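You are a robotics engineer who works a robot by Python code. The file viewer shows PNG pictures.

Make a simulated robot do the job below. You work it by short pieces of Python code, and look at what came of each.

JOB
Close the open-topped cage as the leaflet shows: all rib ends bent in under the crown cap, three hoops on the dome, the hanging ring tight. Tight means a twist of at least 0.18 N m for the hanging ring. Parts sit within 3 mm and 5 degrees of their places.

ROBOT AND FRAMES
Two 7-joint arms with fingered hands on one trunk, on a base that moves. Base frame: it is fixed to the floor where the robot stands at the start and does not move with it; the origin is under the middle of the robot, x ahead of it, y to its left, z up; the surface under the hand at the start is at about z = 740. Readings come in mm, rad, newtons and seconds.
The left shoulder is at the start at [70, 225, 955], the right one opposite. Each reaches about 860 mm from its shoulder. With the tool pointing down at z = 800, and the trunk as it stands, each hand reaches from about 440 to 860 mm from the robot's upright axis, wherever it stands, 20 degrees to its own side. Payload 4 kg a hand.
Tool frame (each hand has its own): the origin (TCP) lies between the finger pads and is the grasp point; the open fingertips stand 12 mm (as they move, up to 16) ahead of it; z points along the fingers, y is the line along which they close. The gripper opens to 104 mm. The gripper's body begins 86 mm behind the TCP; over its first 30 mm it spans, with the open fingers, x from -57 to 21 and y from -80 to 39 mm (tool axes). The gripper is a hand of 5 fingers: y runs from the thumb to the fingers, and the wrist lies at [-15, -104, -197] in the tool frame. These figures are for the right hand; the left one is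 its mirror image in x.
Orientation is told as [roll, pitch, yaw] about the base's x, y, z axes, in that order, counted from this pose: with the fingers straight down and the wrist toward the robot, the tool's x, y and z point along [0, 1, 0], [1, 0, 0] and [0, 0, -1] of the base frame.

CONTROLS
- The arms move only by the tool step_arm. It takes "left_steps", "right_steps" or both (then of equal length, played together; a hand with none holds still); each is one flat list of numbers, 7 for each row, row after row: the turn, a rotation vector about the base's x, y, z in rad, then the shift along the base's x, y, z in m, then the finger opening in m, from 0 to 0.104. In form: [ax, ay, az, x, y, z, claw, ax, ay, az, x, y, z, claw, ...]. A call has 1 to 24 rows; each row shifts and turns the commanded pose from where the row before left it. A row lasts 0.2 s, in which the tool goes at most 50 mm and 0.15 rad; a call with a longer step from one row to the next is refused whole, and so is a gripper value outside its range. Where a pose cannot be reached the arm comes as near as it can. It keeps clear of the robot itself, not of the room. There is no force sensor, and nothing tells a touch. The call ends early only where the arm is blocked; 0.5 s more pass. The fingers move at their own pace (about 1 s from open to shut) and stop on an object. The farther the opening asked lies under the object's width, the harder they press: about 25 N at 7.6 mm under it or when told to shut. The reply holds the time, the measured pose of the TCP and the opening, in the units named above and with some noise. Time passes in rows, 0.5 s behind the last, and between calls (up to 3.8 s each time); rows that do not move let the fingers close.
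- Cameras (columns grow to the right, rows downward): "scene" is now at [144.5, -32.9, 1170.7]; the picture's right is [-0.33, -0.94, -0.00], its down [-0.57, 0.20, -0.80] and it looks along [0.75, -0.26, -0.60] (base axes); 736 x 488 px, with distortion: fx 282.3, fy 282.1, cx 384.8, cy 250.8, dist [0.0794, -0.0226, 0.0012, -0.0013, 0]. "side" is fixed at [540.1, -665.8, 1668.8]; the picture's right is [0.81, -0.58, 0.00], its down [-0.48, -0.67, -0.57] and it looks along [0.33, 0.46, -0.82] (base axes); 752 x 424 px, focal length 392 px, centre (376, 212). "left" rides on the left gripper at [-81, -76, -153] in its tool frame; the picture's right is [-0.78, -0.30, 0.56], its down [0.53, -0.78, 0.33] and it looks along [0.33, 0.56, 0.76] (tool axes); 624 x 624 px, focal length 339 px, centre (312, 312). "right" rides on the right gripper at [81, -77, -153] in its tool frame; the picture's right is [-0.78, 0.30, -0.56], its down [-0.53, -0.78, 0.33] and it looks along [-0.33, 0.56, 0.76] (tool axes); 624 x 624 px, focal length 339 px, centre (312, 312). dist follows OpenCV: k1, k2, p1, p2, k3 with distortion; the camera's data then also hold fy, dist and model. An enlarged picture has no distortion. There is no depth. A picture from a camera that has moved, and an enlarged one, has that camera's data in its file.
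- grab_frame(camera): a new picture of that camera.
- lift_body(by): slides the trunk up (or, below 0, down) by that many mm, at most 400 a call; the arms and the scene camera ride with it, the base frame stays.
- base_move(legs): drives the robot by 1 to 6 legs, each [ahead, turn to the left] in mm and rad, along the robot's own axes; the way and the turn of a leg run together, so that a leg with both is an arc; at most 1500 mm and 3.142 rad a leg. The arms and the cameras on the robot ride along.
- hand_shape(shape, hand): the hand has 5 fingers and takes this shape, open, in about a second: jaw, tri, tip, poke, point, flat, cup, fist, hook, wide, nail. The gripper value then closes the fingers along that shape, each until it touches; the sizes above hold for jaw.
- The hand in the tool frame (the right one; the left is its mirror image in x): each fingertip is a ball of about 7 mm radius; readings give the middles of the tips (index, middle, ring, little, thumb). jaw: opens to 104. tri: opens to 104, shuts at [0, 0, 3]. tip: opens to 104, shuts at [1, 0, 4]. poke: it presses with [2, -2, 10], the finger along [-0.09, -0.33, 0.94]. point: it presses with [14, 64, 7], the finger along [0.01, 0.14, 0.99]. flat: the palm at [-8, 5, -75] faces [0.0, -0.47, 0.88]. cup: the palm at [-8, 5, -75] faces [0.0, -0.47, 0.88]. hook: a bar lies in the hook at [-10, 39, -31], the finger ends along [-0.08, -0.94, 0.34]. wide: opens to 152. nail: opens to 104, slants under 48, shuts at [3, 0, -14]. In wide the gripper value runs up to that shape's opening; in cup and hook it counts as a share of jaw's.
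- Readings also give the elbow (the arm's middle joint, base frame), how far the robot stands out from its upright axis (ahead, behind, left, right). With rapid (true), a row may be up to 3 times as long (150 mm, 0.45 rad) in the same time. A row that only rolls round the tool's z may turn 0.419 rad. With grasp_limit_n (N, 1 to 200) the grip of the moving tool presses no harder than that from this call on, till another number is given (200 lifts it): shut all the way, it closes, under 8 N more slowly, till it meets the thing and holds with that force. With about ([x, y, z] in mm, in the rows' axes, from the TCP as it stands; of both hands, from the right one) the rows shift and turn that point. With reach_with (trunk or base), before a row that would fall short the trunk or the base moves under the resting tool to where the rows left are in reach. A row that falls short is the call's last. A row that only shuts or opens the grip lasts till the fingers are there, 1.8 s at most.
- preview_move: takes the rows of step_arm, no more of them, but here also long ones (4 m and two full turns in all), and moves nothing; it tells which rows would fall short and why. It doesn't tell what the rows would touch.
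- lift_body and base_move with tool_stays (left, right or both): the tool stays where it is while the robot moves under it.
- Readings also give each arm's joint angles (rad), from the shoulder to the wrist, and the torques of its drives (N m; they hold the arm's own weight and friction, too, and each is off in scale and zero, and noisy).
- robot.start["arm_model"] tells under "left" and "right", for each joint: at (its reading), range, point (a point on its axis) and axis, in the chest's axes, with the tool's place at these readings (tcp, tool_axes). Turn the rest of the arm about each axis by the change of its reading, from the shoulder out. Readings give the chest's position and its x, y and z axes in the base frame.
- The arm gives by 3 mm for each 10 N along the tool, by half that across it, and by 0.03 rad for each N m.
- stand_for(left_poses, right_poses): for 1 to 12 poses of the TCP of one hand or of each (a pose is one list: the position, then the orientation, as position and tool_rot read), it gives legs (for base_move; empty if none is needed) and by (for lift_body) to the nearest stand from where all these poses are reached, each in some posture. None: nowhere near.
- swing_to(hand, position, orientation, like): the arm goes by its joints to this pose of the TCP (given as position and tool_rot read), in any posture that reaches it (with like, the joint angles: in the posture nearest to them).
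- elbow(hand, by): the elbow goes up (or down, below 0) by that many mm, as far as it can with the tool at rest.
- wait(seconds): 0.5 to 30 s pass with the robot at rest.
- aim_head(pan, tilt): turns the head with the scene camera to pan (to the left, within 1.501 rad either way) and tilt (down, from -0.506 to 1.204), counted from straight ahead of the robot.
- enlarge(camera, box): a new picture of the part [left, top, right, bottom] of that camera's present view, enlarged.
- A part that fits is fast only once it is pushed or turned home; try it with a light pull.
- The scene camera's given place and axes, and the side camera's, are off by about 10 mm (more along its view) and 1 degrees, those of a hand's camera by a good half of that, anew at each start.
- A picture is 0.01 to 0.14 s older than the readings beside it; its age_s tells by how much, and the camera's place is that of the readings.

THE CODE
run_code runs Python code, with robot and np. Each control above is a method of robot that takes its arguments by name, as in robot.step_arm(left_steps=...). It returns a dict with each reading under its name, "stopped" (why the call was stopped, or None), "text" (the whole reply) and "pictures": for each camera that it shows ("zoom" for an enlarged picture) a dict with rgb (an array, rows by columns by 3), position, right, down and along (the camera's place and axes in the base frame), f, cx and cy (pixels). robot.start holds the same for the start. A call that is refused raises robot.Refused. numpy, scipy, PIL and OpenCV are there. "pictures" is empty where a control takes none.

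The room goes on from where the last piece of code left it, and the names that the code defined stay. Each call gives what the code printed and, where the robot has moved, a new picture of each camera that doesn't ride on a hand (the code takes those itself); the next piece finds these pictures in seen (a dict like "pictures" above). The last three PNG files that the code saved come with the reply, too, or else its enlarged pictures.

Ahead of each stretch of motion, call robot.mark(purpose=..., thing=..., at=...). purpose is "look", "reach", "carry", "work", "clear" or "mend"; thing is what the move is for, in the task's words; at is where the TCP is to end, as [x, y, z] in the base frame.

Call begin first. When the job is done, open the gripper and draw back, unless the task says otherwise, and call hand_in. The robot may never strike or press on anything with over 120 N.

Request:
begin()

```text
The code runs in /workdir/runs/start0.
time: 0.0
left_position: [609.7, 49.7, 1062.4]
left_tool_rot: [-0.001, 0.001, 0.0]
left_grip_width: 103.9
left_shape: jaw
left_fingertips: [[-5.9, 58.1, 3.2], [10.9, 58.8, 3.4], [27.8, 59.9, -0.7], [43.2, 57.9, -18.6], [0.5, -58.2, 2.5]]
left_joint angles: [1.745, 0.077, -0.721, 1.178, 0.747, -2.011, 0.695]
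left_joint torques: [16.34, 0.19, 4.09, 1.42, -0.48, 0.59, 0.12]
left_elbow: [390.3, 234.9, 1026.0]
right_position: [453.2, -410.1, 1055.2]
right_tool_rot: [-0.002, 0.0, -0.001]
right_grip_width: 103.3
right_shape: jaw
right_fingertips: [[5.1, 57.4, 3.2], [-10.7, 59.7, 3.8], [-27.8, 59.5, -0.2], [-43.5, 57.1, -19.2], [0.3, -58.8, 2.1]]
right_joint angles: [0.101, 2.121, 0.384, 1.698, 2.018, -1.304, 0.319]
right_joint torques: [7.06, 12.08, 6.94, -3.05, -0.45, 0.54, 0.03]
right_elbow: [70.5, -499.7, 1134.0]
trunk travel left (down, up): [-450.0, 490.0]
robot x, y, heading: [-1.9, -0.3, 0.001]
stands out: [685.0, 270.0, 314.0, 578.0]
chest position: [-0.3, 0.0, 955.3]
chest axes: [[1.0, 0.0, -0.0002], [0.0, 1.0, 0.0002], [0.0002, -0.0002, 1.0]]
head pan, tilt: [-0.333, 0.648]
at 0 s; pictures: scene, side
```

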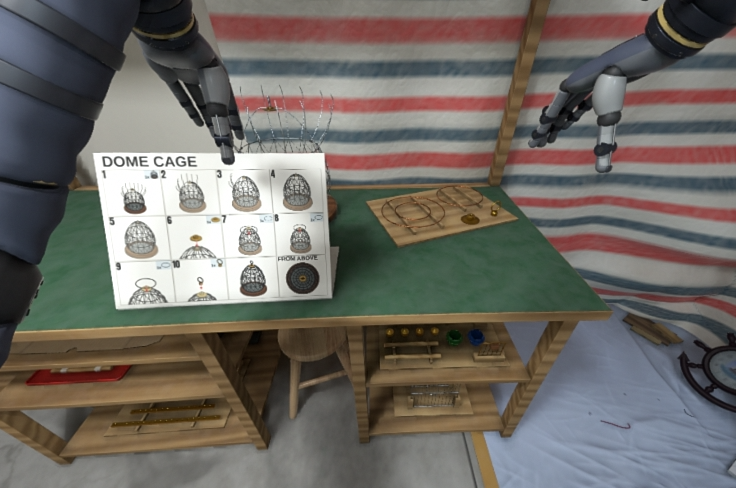

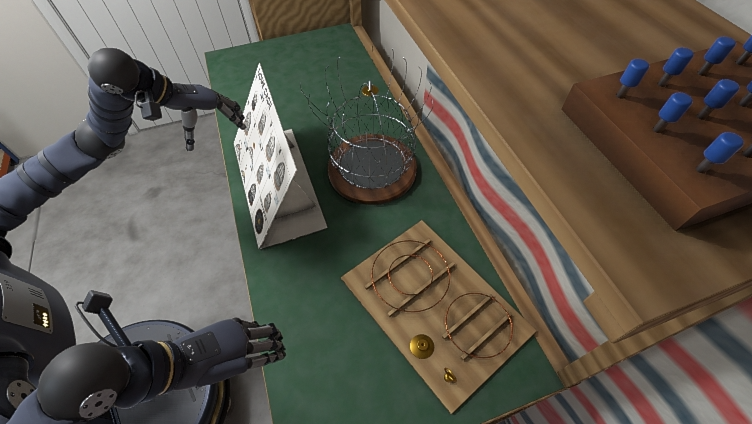

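```python
from PIL import Image
import cv2, json
def save(p,name):
    Image.fromarray(p['rgb']).save(name)
print(robot.start.keys())
r=robot.enlarge(camera='scene',box=[90,145,340,315]); p=r['pictures']['zoom']; print(p['rgb'].shape); save(p,'a.png')
r=robot.enlarge(camera='scene',box=[100,165,220,265]); p=r['pictures']['zoom']; save(p,'b.png')
r=robot.enlarge(camera='scene',box=[215,165,335,265]); p=r['pictures']['zoom']; save(p,'c.png')
print({k:v for k,v in p.items() if k!='rgb'})
```

```text
dict_keys(['stopped', 'text', 'time', 'left_position', 'left_tool_rot', 'left_grip_width', 'left_shape', 'left_fingertips', 'left_joint angles', 'left_joint torques', 'left_elbow', 'right_position', 'right_tool_rot', 'right_grip_width', 'right_shape', 'right_fingertips', 'right_joint angles', 'right_joint torques', 'right_elbow', 'trunk travel left (down, up)', 'robot x, y, heading', 'stands out', 'chest position', 'chest axes', 'head pan, tilt', 'pictures', 'arm_model'])
(486, 736, 3)
{'position': array([ 144.5,  -32.9, 1170.7]), 'right': array([-3.279e-01, -9.447e-01, -1.000e-04]), 'down': array([-0.5699,  0.1979, -0.7976]), 'along': array([ 0.7535, -0.2615, -0.6032]), 'f': 1383.5, 'cx': 893.7, 'cy': 417.1, 'age_s': 0.026}
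at 0 s; pictures: a.png, b.png, c.png
```

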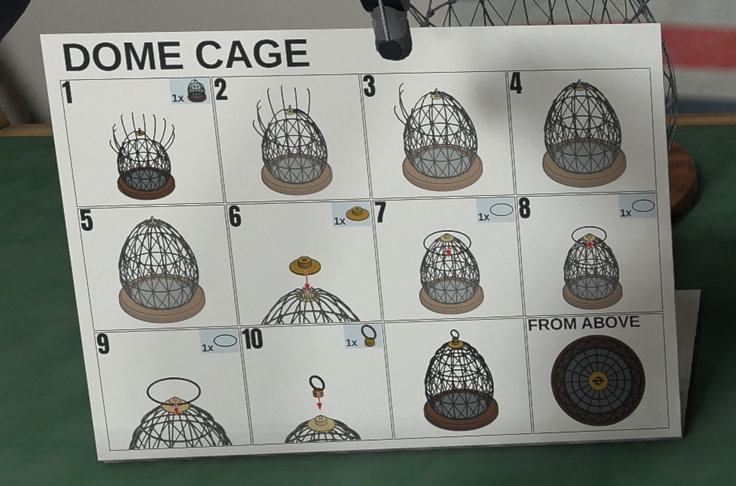

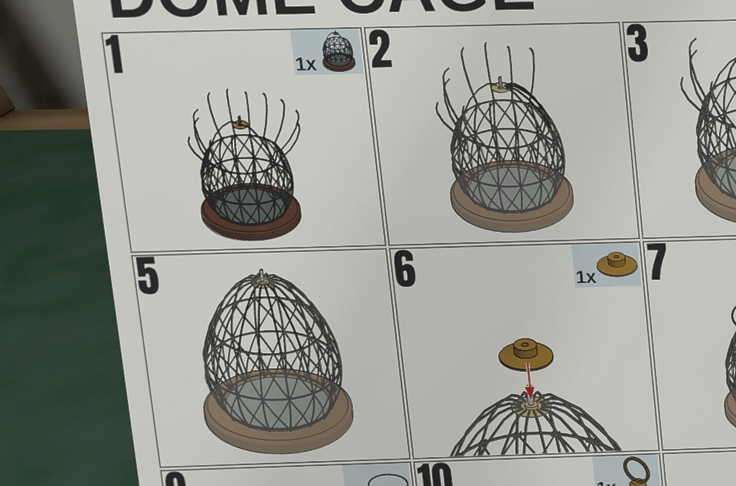

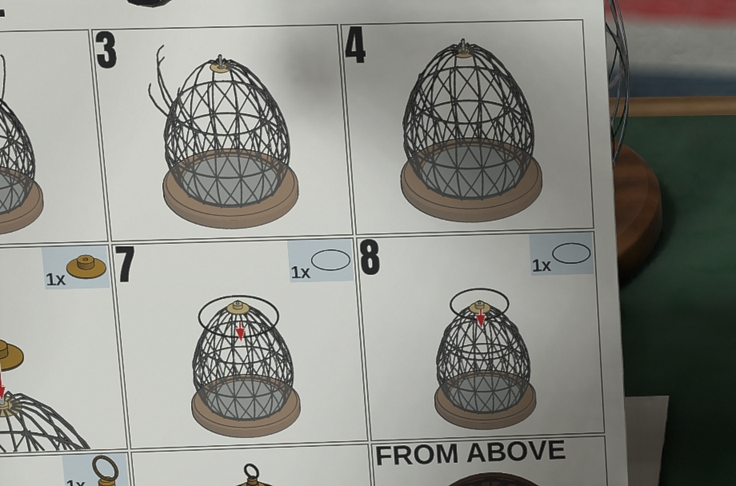

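```python
r=robot.enlarge(camera='scene',box=[110,250,225,312]); p=r['pictures']['zoom']; save(p,'a.png')
r=robot.enlarge(camera='scene',box=[220,245,335,305]); p=r['pictures']['zoom']; save(p,'b.png')
r=robot.enlarge(camera='side',box=[285,40,455,210]); p=r['pictures']['zoom']; save(p,'c.png'); sideCage0=p
print(p['rgb'].shape,{k:v for k,v in p.items() if k!='rgb'})
print(json.dumps(robot.start['arm_model'],default=lambda a:np.array(a).tolist()))
```

```text
(424, 752, 3) {'position': array([ 540.1, -665.8, 1668.8]), 'right': array([ 0.8128, -0.5826,  0.    ]), 'down': array([-0.4794, -0.6689, -0.5681]), 'along': array([ 0.331 ,  0.4618, -0.8229]), 'f': 976.8, 'cx': 391.0, 'cy': 429.0, 'age_s': 0.05}
{"left": {"at": [1.7462, 0.07714, -0.72152, 1.1788, 0.74648, -2.0101, 0.69447], "range": [[-1.15192, 2.96706], [-0.40143, 2.56563], [-2.56563, 2.56563], [0.03491, 2.51327], [-2.86234, 2.86234], [-2.00713, 2.00713], [-3.00197, 3.00197]], "point": [[69.9, 155.2, 0.1], [69.9, 225.2, 0.0], [167.0, 232.8, 17.3], [392.2, 237.4, 72.5], [440.7, 186.4, 145.2], [504.0, 64.4, 305.0], [537.1, 64.4, 261.0]], "axis": [[0.0, -1.0, 0.0002], [-0.1746, 0.0002, 0.9846], [-0.9817, -0.0771, -0.1741], [0.1723, -0.7487, -0.6401], [-0.3001, 0.5791, -0.758], [-0.5106, -0.7688, -0.3851], [-0.6016, -0.0006, 0.7988]], "slides": [false, false, false, false, false, false, false], "tcp": [608.4, 49.5, 107.7], "tool_axes": [[-0.0008, 1.0, 0.0001], [1.0, 0.0008, -0.0003], [-0.0003, 0.0001, -1.0]]}, "right": {"at": [0.10105, 2.12058, 0.3831, 1.69786, 2.01708, -1.30463, 0.3187], "range": [[-1.15192, 2.96706], [-0.40143, 2.56563], [-2.56563, 2.56563], [0.03491, 2.51327], [-2.86234, 2.86234], [-2.00713, 2.00713], [-3.00197, 3.00197]], "point": [[69.9, -154.8, 0.1], [69.9, -224.8, 0.1], [64.6, -309.2, 51.6], [70.2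, -502.3, 179.9], [159.8, -488.8, 225.2], [347.4, -425.1, 297.2], [380.5, -425.2, 253.3]], "axis": [[0.0, -1.0, 0.0002], [-0.9949, 0.0, -0.101], [-0.0528, -0.8525, 0.52], [-0.4518, 0.4848, 0.7489], [0.8901, 0.3018, 0.3416], [0.2495, -0.9498, 0.1889], [0.6022, -0.0006, -0.7984]], "slides": [false, false, false, false, false, false, false], "tcp": [451.9, -410.3, 100.0], "tool_axes": [[0.0006, 1.0, -0.0003], [1.0, -0.0006, 0.0004], [0.0004, -0.0003, -1.0]]}}
at 0 s; pictures: a.png, b.png, c.png
```

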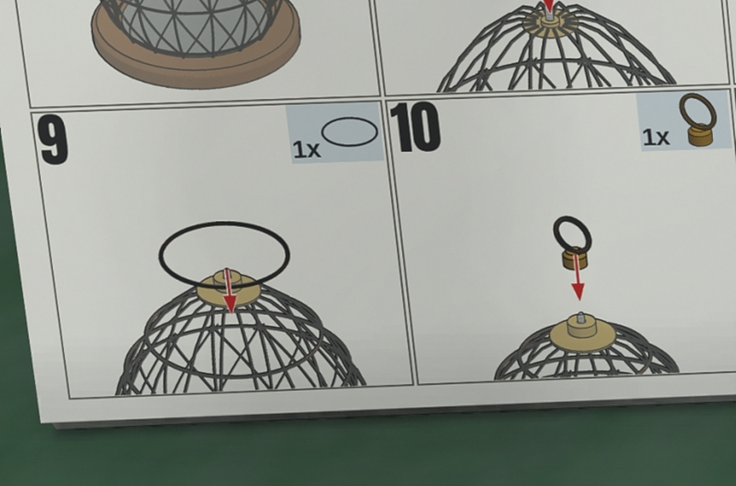

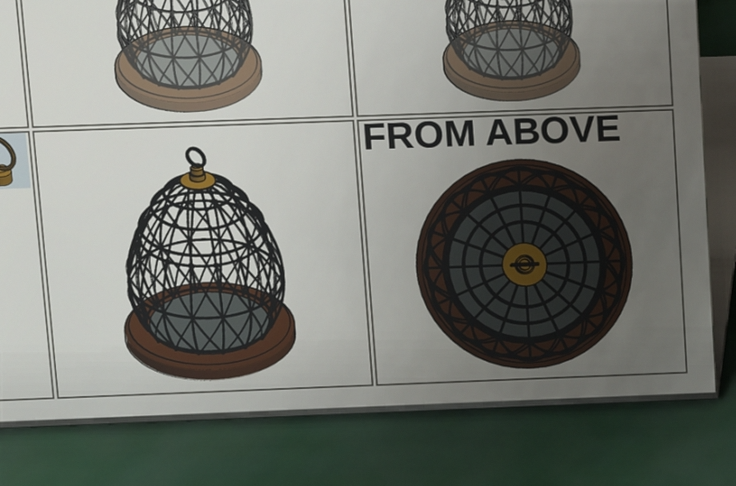

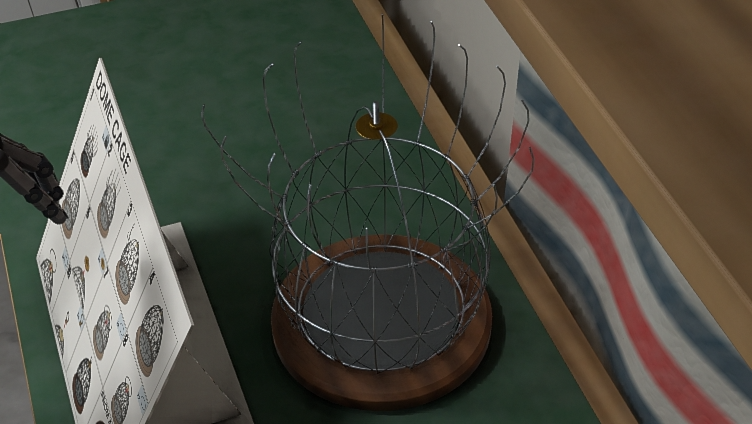

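```python
r=robot.enlarge(camera='side',box=[290,40,450,130]); p=r['pictures']['zoom']; save(p,'a.png'); sideTop0=p
r=robot.enlarge(camera='scene',box=[215,75,345,160]); p=r['pictures']['zoom']; save(p,'b.png'); sceneTop0=p
r=robot.enlarge(camera='side',box=[335,215,545,415]); p=r['pictures']['zoom']; save(p,'c.png'); sideTray0=p
```

```text
at 0 s; pictures: a.png, b.png, c.png
```

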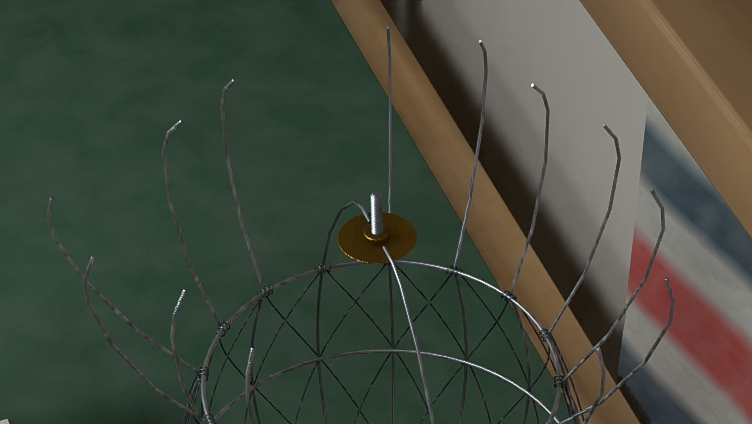

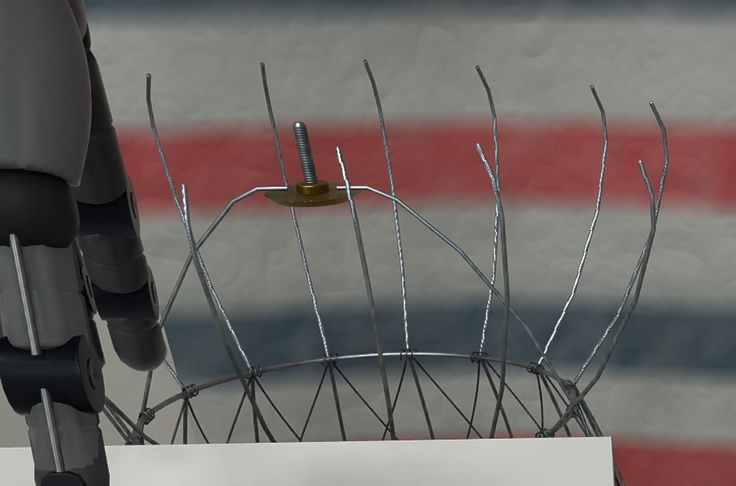

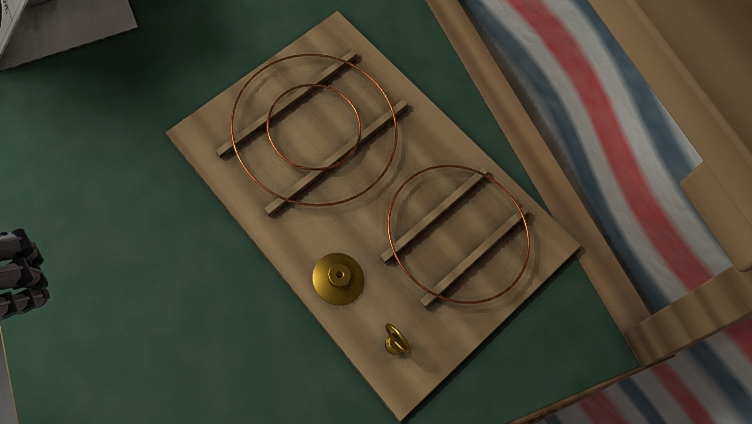

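```python
r=robot.grab_frame(camera='left'); L0=r['pictures']['left']; save(L0,'a.png')
r=robot.grab_frame(camera='right'); R0=r['pictures']['right']; save(R0,'b.png')
for p in (L0,R0,robot.start['pictures']['scene'],robot.start['pictures']['side']):
    print({k:v for k,v in p.items() if k!='rgb'})
import inspect
print([m for m in dir(robot) if not m.startswith('_')])
```

```text
{'position': array([ 531.2,  -33.2, 1214. ]), 'right': array([-0.2971, -0.776 , -0.5563]), 'down': array([-0.7768,  0.5352, -0.3316]), 'along': array([ 0.5551,  0.3337, -0.7619]), 'f': 338.6, 'cx': 312.0, 'cy': 312.0, 'age_s': 0.048}
{'position': array([ 376. , -329.6, 1206.9]), 'right': array([ 0.2949, -0.7767,  0.5566]), 'down': array([-0.7769, -0.534 , -0.3335]), 'along': array([ 0.5563, -0.334 , -0.7609]), 'f': 338.6, 'cx': 312.0, 'cy': 312.0, 'age_s': 0.041}
{'position': array([ 144.5,  -32.9, 1170.7]), 'right': array([-3.279e-01, -9.447e-01, -1.000e-04]), 'down': array([-0.5699,  0.1979, -0.7976]), 'along': array([ 0.7535, -0.2615, -0.6032]), 'f': 282.3, 'cx': 384.8, 'cy': 250.8, 'fy': 282.1, 'dist': array([ 0.0794, -0.0226,  0.0012, -0.0013,  0.    ]), 'model': 'radial', 'age_s': 0.026}
{'position': array([ 540.1, -665.8, 1668.8]), 'right': array([ 0.8128, -0.5826,  0.    ]), 'down': array([-0.4794, -0.6689, -0.5681]), 'along': array([ 0.331 ,  0.4618, -0.8229]), 'f': 391.6, 'cx': 376.0, 'cy': 212.0, 'age_s': 0.05}
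['Refused', 'start']
at 0 s; pictures: a.png, b.png
```

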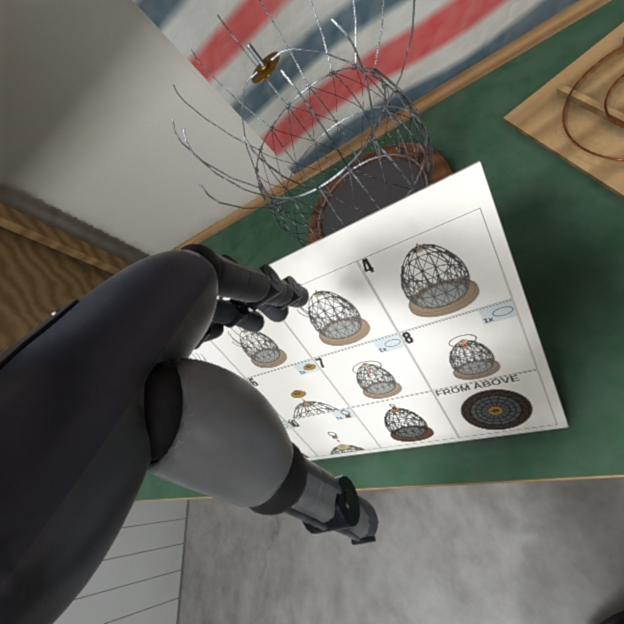

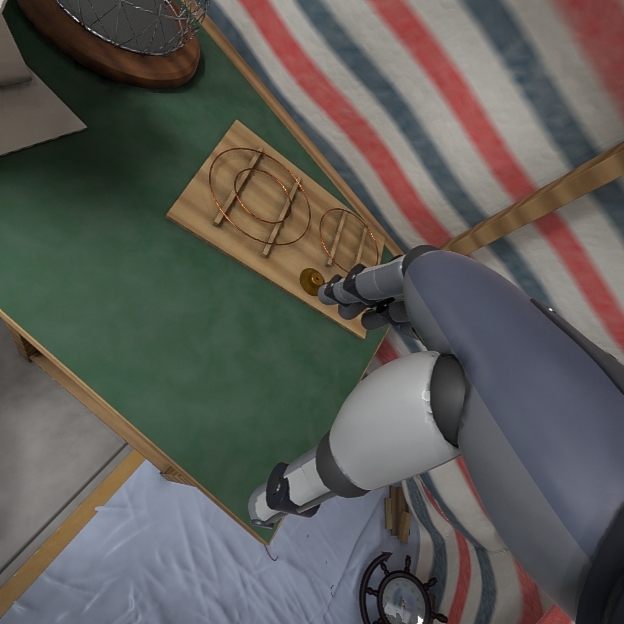

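```python
from scipy.spatial.transform import Rotation as Rot
from scipy.optimize import least_squares
np.set_printoptions(precision=2,suppress=True,linewidth=160)
def ray(p,u,v):
    if 'dist' in p and p.get('dist') is not None and np.any(p['dist']):
        K=np.array([[p['f'],0,p['cx']],[0,p.get('fy',p['f']),p['cy']],[0,0,1]])
        x,y=cv2.undistortPoints(np.array([[[u,v]]],float),K,np.array(p['dist']))[0,0]
    else:
        x=(u-p['cx'])/p['f']; y=(v-p['cy'])/p['f']
    d=p['along']+x*p['right']+y*p['down']
    return np.array(p['position'],float),d/np.linalg.norm(d)
def proj(p,X):
    X=np.atleast_2d(X)-p['position']
    z=X@p['along']; x=X@p['right']/z; y=X@p['down']/z
    if 'dist' in p and p.get('dist') is not None and np.any(p['dist']):
        k1,k2,p1,p2,k3=p['dist']; r2=x*x+y*y; k=1+k1*r2+k2*r2*r2+k3*r2**3
        x,y=x*k+2*p1*x*y+p2*(r2+2*x*x), y*k+p1*(r2+2*y*y)+2*p2*x*y
    return np.stack([p['cx']+p['f']*x,p['cy']+p.get('fy',p['f'])*y],1)
def tri(obs):
    A=np.zeros((3,3));b=np.zeros(3);rs=[]
    for p,u,v in obs:
        o,d=ray(p,u,v); M=np.eye(3)-np.outer(d,d); A+=M;b+=M@o; rs.append((o,M))
    X=np.linalg.solve(A,b)
    return X,[round(float(np.linalg.norm(M@(X-o))),1) for o,M in rs]
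def onz(p,u,v,z):
    o,d=ray(p,u,v); return o+d*(z-o[2])/d[2]
r=robot.enlarge(camera='left',box=[160,0,460,260]); Lz0=r['pictures']['zoom']; save(Lz0,'a.png')
r=robot.enlarge(camera='left',box=[210,10,320,120]); Lz1=r['pictures']['zoom']; save(Lz1,'b.png')
r=robot.enlarge(camera='right',box=[155,110,400,345]); Rz0=r['pictures']['zoom']; save(Rz0,'c.png')
print(tri([(sideTop0,376,194),(sceneTop0,299,124)]))
```

```text
(array([ 993.99,  -14.6 , 1054.81]), [14.9, 14.9])
at 0 s; pictures: a.png, b.png, c.png
```

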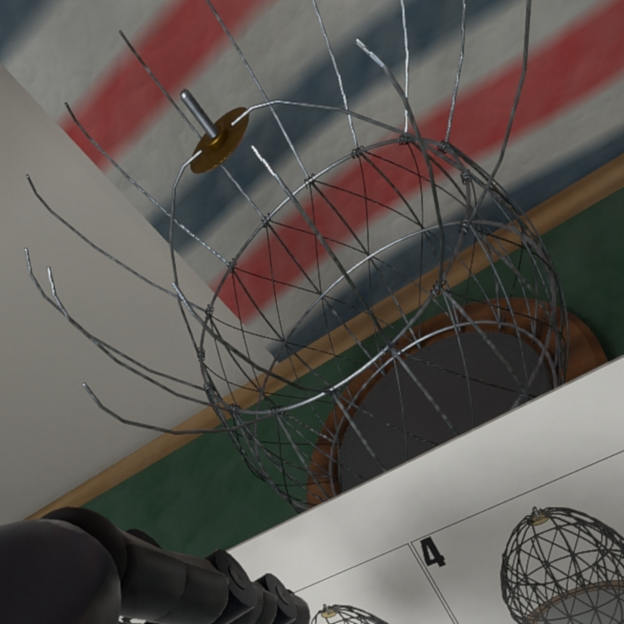

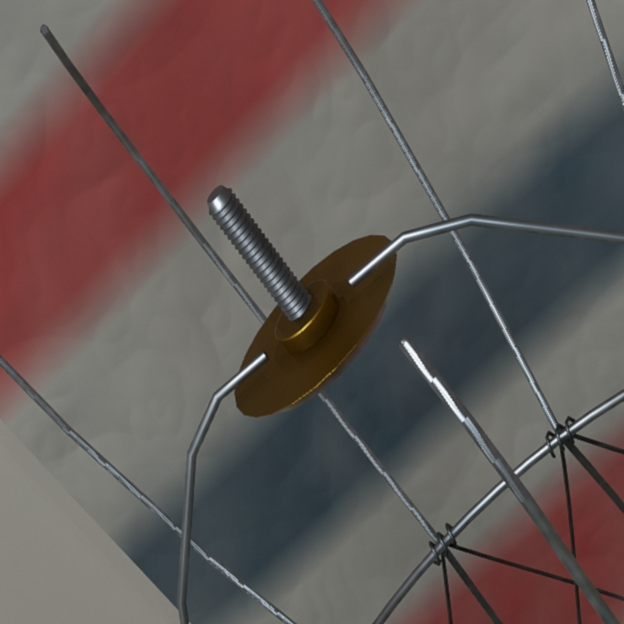

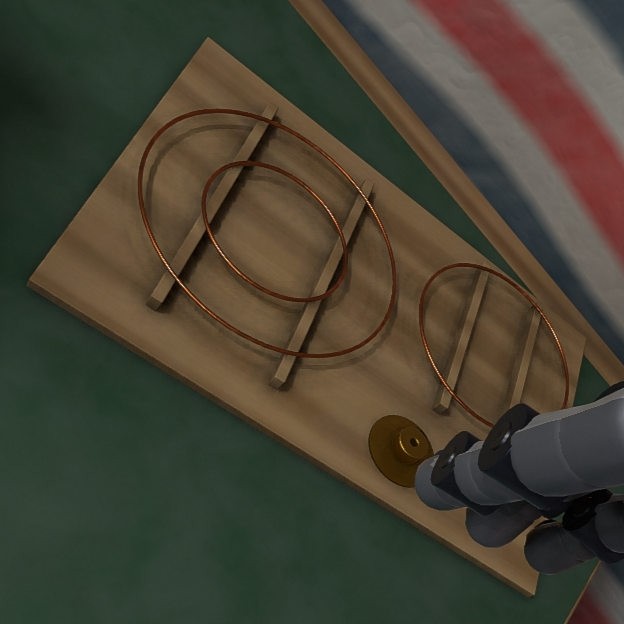

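```python
S0=robot.start['pictures']['scene']; D0=robot.start['pictures']['side']
print('stud L+side',tri([(sideTop0,376,194),(Lz1,219,192)]))
print('stud L+scene',tri([(sceneTop0,299,124),(Lz1,219,192)]))
for n,a,b in [('A',(167,132),(28,284)),('B',(337,11),(208,38)),('C',(581,249),(585,339)),('D',(401,421),(534,595)),('cap',(339,274),(414,441))]:
    print(n,tri([(sideTray0,*a),(Rz0,*b)]))
print('leaf TR',tri([(S0,325,153),(D0,297,170),(L0,480,162)]))
print('leaf TL',tri([(S0,94,153),(D0,260,64)]))
print('leaf BR',tri([(S0,332,297),(D0,259,248),(L0,568,427)]))
for u,v in [(0,335),(300,322),(611,311),(498,185),(330,187),(80,188)]: print('table',onz(S0,u,v,740))
for u,v in [(205,53),(272,420),(565,388),(355,25)]: print('table side',onz(D0,u,v,740))
r=robot.enlarge(camera='scene',box=[355,175,525,255]); sceneTray0=r['pictures']['zoom']; save(sceneTray0,'a.png')
r=robot.enlarge(camera='side',box=[395,325,475,392]); sideCap0=r['pictures']['zoom']; save(sideCap0,'b.png')
r=robot.enlarge(camera='scene',box=[455,195,510,232]); sceneCap0=r['pictures']['zoom']; save(sceneCap0,'c.png')
```

```text
stud L+side (array([ 992.15,  -10.92, 1067.85]), [2.8, 2.8])
stud L+scene (array([1102.27,  -15.16, 1028.34]), [7.8, 7.8])
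A (array([ 726.62, -248.04,  715.83]), [0.5, 0.5])
B (array([1007.85, -236.16,  732.66]), [3.4, 3.4])
C (array([1024.69, -648.04,  737.51]), [2.6, 2.6])
D (array([ 740.92, -662.72,  736.1 ]), [1.4, 1.4])
cap (array([ 780.14, -515.24,  752.28]), [0.1, 0.1])
leaf TR (array([ 725.16, -102.69,  990.62]), [9.2, 14.2, 5.5])
leaf TL (array([838.15, 299.6 , 992.33]), [12.1, 12.1])
leaf BR (array([570.28, -60.75, 741.38]), [4.3, 16.7, 14.8])
table [673.79 485.35 740.  ]
table [525.23   3.52 740.  ]
table [ 360.33 -566.64  740.  ]
table [ 919.48 -731.83  740.  ]
table [1104.38 -158.81  740.  ]
table [1339.84  617.32  740.  ]
table side [807.84 883.35 740.  ]
table side [ 424.9  -450.06  740.  ]
table side [ 977.55 -769.18  740.  ]
table side [1409.5   702.21  740.  ]
at 0 s; pictures: a.png, b.png, c.png
```

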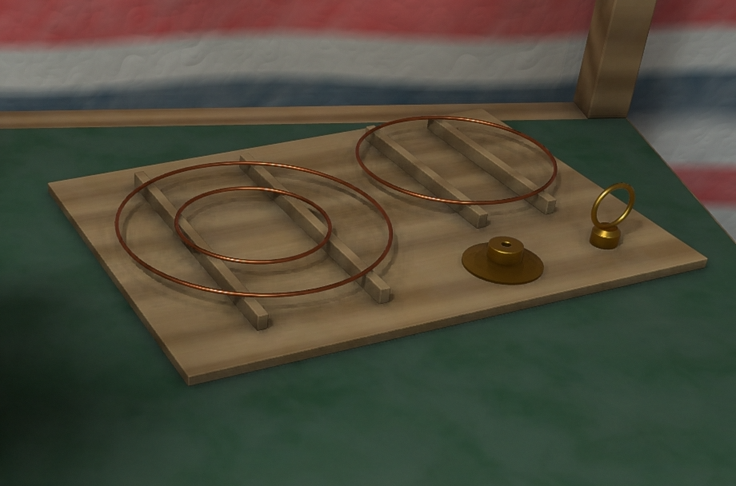

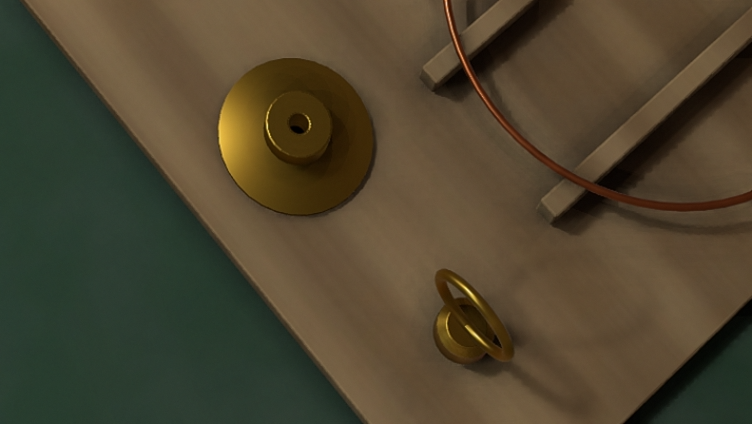

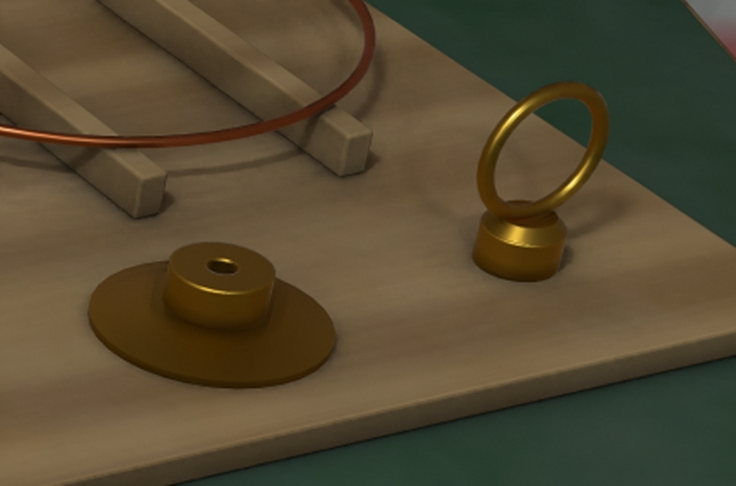

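```python
C0=np.array([992,-11.])
sd={55:(388,28),32.5:(481,42),10:(533,86),-12.5:(605,126),-35:(654,192),-57.5:(666,280),-80:(600,348),100:(232,81),122.5:(180,122),145:(51,199),167.5:(92,258),190:(183,292),212.5:(251,349)}
for az,(u,v) in sd.items():
    o,d=ray(sideTop0,u,v)
    # intersect w/ radial plane
    n=np.array([-np.sin(np.radians(az)),np.cos(np.radians(az)),0]); t=(np.r_[C0,0]-o)@n/(d@n); X=o+t*d
    Y=onz(sideTop0,u,v,1090)
    print(az,X,'r',np.linalg.norm(X[:2]-C0).round(),'| z1090',Y,np.degrees(np.arctan2(Y[1]-C0[1],Y[0]-C0[0])).round(1),np.linalg.norm(Y[:2]-C0).round(),proj(Lz0,Y)[0],proj(sceneTop0,Y)[0])
def up(p,name,k=2):
    Image.fromarray(p['rgb']).resize((p['rgb'].shape[1]*k,p['rgb'].shape[0]*k),Image.BICUBIC).save(name)
up(sideCage0,'a.png'); up(Lz0,'b.png')
r=robot.enlarge(camera='side',box=[315,85,435,210]); sideLow0=r['pictures']['zoom']; up(sideLow0,'c.png')
```

```text
55 [-1660.46 -3799.11  4097.51] r 4624.0 | z1090 [1064.53   80.92 1090.  ] 51.7 117.0 [ 23.66 136.15] [ 13.82 -11.05]
32.5 [1121.3    71.37 1065.41] r 153.0 | z1090 [1097.61   41.33 1090.  ] 26.4 118.0 [61.06 66.12] [117.08 -22.11]
10 [1109.3     9.68 1076.25] r 119.0 | z1090 [1096.09   -6.   1090.  ] 2.8 104.0 [113.66   2.1 ] [227.78 -25.43]
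-12.5 [1119.3   -39.22 1075.44] r 130.0 | z1090 [1105.09  -54.59 1090.  ] -21.1 121.0 [168.85 -73.04] [337.14 -30.95]
-35 [1108.59  -92.64 1071.47] r 142.0 | z1090 [1090.96 -110.42 1090.  ] -45.1 140.0 [ 246.77 -158.5 ] [461.2  -32.04]
-57.5 [1075.67 -142.34 1064.2 ] r 156.0 | z1090 [1052.82 -164.68 1090.  ] -68.4 165.0 [ 349.4  -250.53] [588.65 -28.02]
-80 [1018.44 -160.93 1063.07] r 152.0 | z1090 [ 997.17 -183.38 1090.  ] -88.3 172.0 [ 425.62 -283.54] [650.82 -17.  ]
100 [ 973.29   95.09 1085.82] r 108.0 | z1090 [ 970.19   89.64 1090.  ] 102.2 103.0 [ 25.   214.05] [-36.39  15.85]
122.5 [ 932.8    81.93 1084.96] r 110.0 | z1090 [ 929.41   75.47 1090.  ] 125.9 107.0 [ 48.62 228.46] [-8.35 27.38]
145 [ 855.23   84.77 1069.78] r 167.0 | z1090 [ 844.59   59.43 1090.  ] 154.5 163.0 [ 90.32 289.61] [15.09 56.87]
167.5 [ 844.3    21.74 1078.8 ] r 151.0 | z1090 [ 838.53    8.69 1090.  ] 172.7 155.0 [177.81 206.82] [176.5   52.17]
190 [ 863.29  -33.7  1086.13] r 131.0 | z1090 [ 861.14  -37.89 1090.  ] -168.4 134.0 [251.39  93.61] [317.58  37.42]
212.5 [ 864.5   -92.23 1092.22] r 151.0 | z1090 [ 865.75  -90.01 1090.  ] -148.0 149.0 [353.07 -22.79] [465.29  29.44]
at 0 s; pictures: a.png, b.png, c.png
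```

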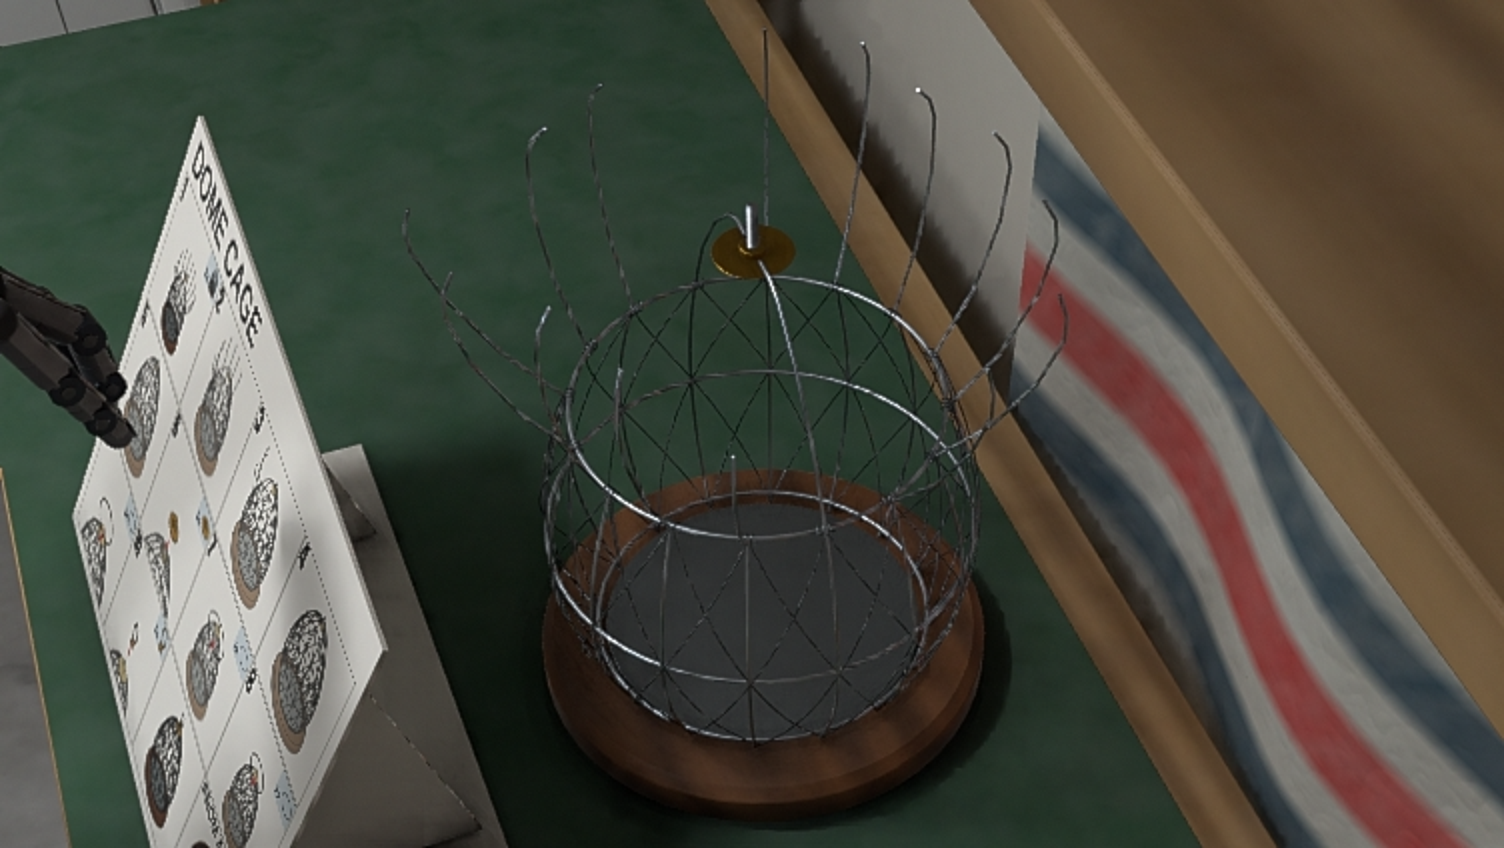

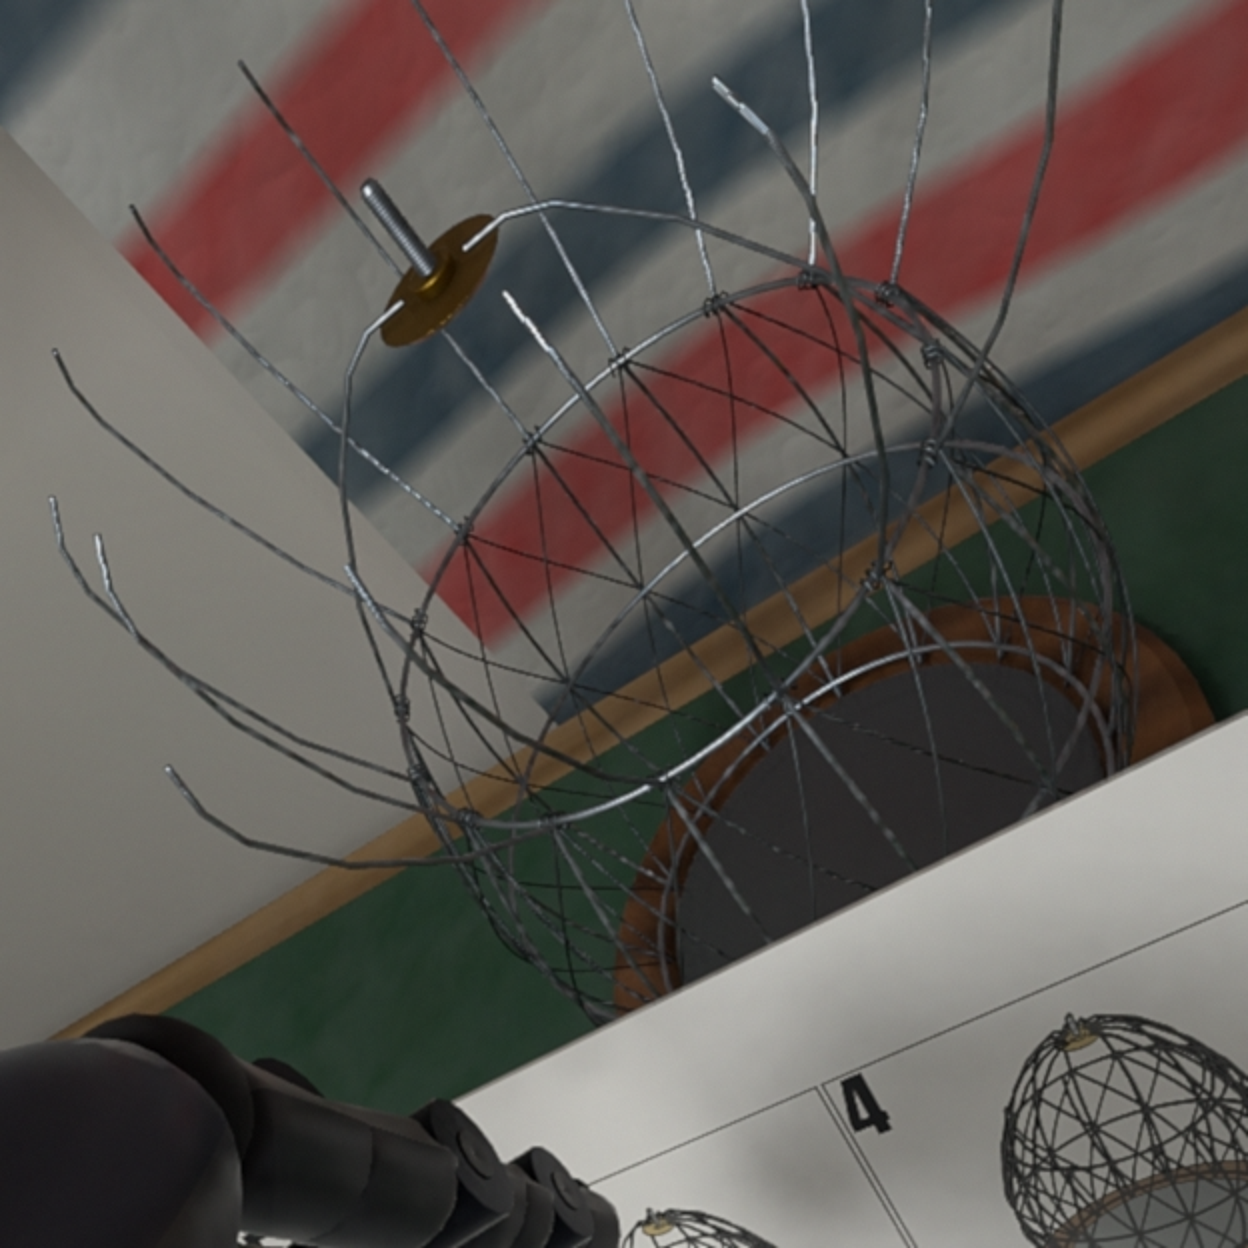

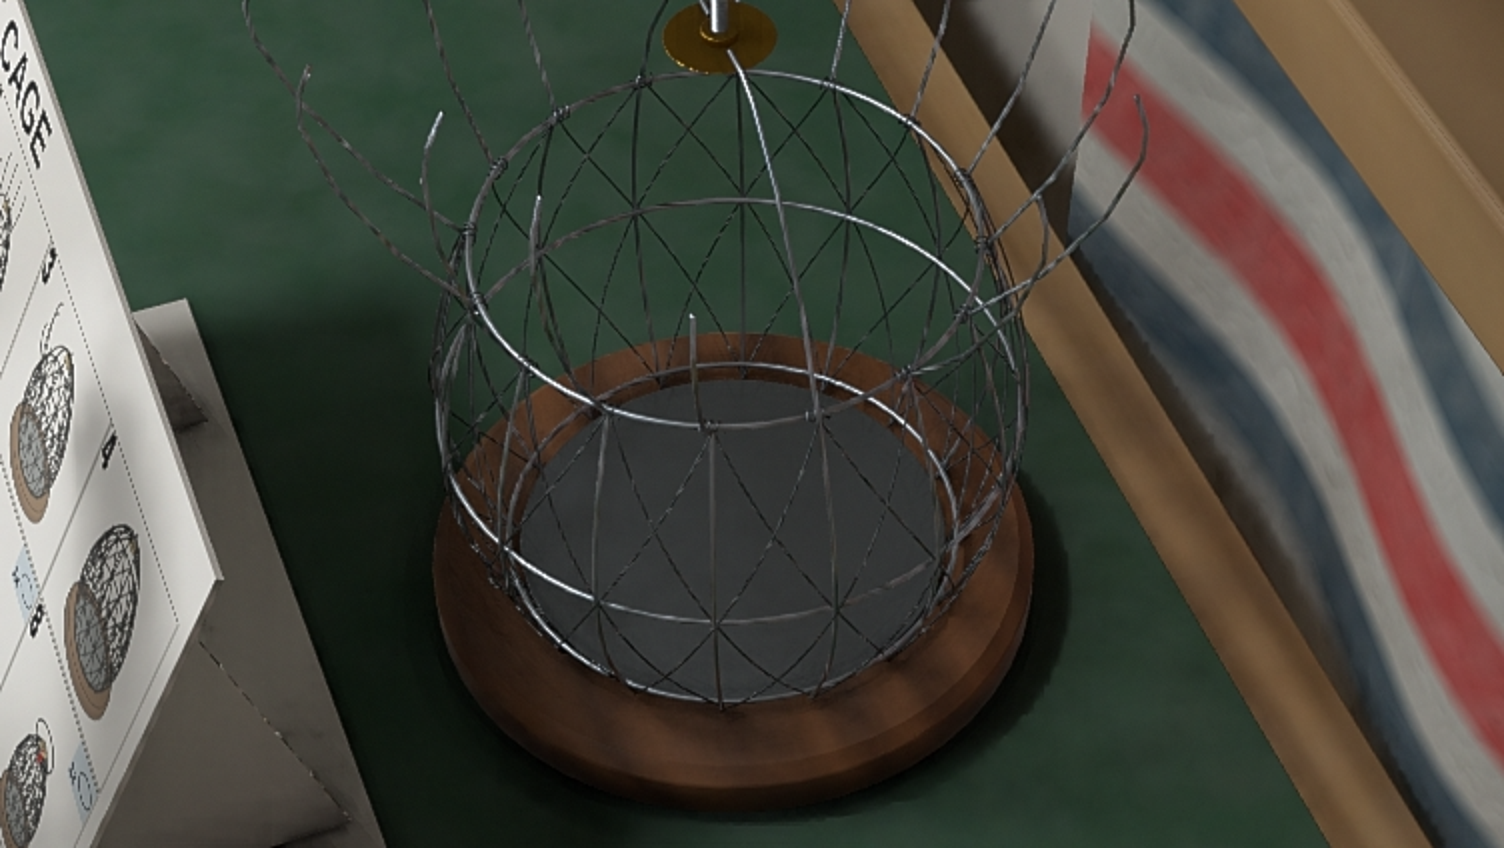

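```python
R_REF=np.array([[0,1,0],[1,0,0],[0,0,-1.]]).T
def Rtool(rpy): return Rot.from_euler('xyz',rpy).as_matrix()@R_REF
def rpy_of(R): return Rot.from_matrix(R@R_REF.T).as_euler('xyz')
def tips(r,h): return np.array(r[h+'_position'])+np.array(r[h+'_fingertips'])@Rtool(r[h+'_tool_rot']).T
def mark(p,pts,name,k=2,rad=None,col=(0,255,0),lines=None):
    im=cv2.resize(np.ascontiguousarray(p['rgb']),None,fx=k,fy=k,interpolation=cv2.INTER_CUBIC)
    if pts is not None and len(pts):
        pts=np.atleast_2d(pts)
        for X,uv in zip(pts,proj(p,pts)):
            c=tuple(int(round(a*k*16)) for a in uv)
            if max(abs(c[0]),abs(c[1]))>1e6: continue
            rr=3 if rad is None else rad*p['f']*k/((X-p['position'])@p['along'])
            if rr>0: cv2.circle(im,c,int(rr*16),col,1,cv2.LINE_AA,4)
    for Ln in (lines or []):
        cv2.polylines(im,[np.round(proj(p,Ln)*k*16).astype(np.int32)],False,(255,0,255),1,cv2.LINE_AA,4)
    Image.fromarray(im).save(name)
st=robot.start
TL=tips(st,'left');TR=tips(st,'right');print(TL,TR)
r=robot.enlarge(camera='scene',box=[515,95,635,180]); sceneRH=r['pictures']['zoom']; mark(sceneRH,TR,'a.png',rad=7)
r=robot.enlarge(camera='scene',box=[180,95,280,170]); sceneLH=r['pictures']['zoom']; mark(sceneLH,TL,'b.png',rad=7)
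r=robot.enlarge(camera='side',box=[165,90,275,160]); sideLH=r['pictures']['zoom']; mark(sideLH,TL,'c.png',rad=7)
```

```text
[[ 667.8    43.8  1059.15]
 [ 668.5    60.6  1058.93]
 [ 669.6    77.5  1063.01]
 [ 667.62   92.92 1080.9 ]
 [ 551.5    50.2  1059.96]] [[ 510.61 -405.06 1051.99]
 [ 512.89 -420.87 1051.42]
 [ 512.67 -437.96 1055.46]
 [ 510.26 -453.62 1074.49]
 [ 394.4  -409.75 1053.1 ]]
at 0 s; pictures: a.png, b.png, c.png
```

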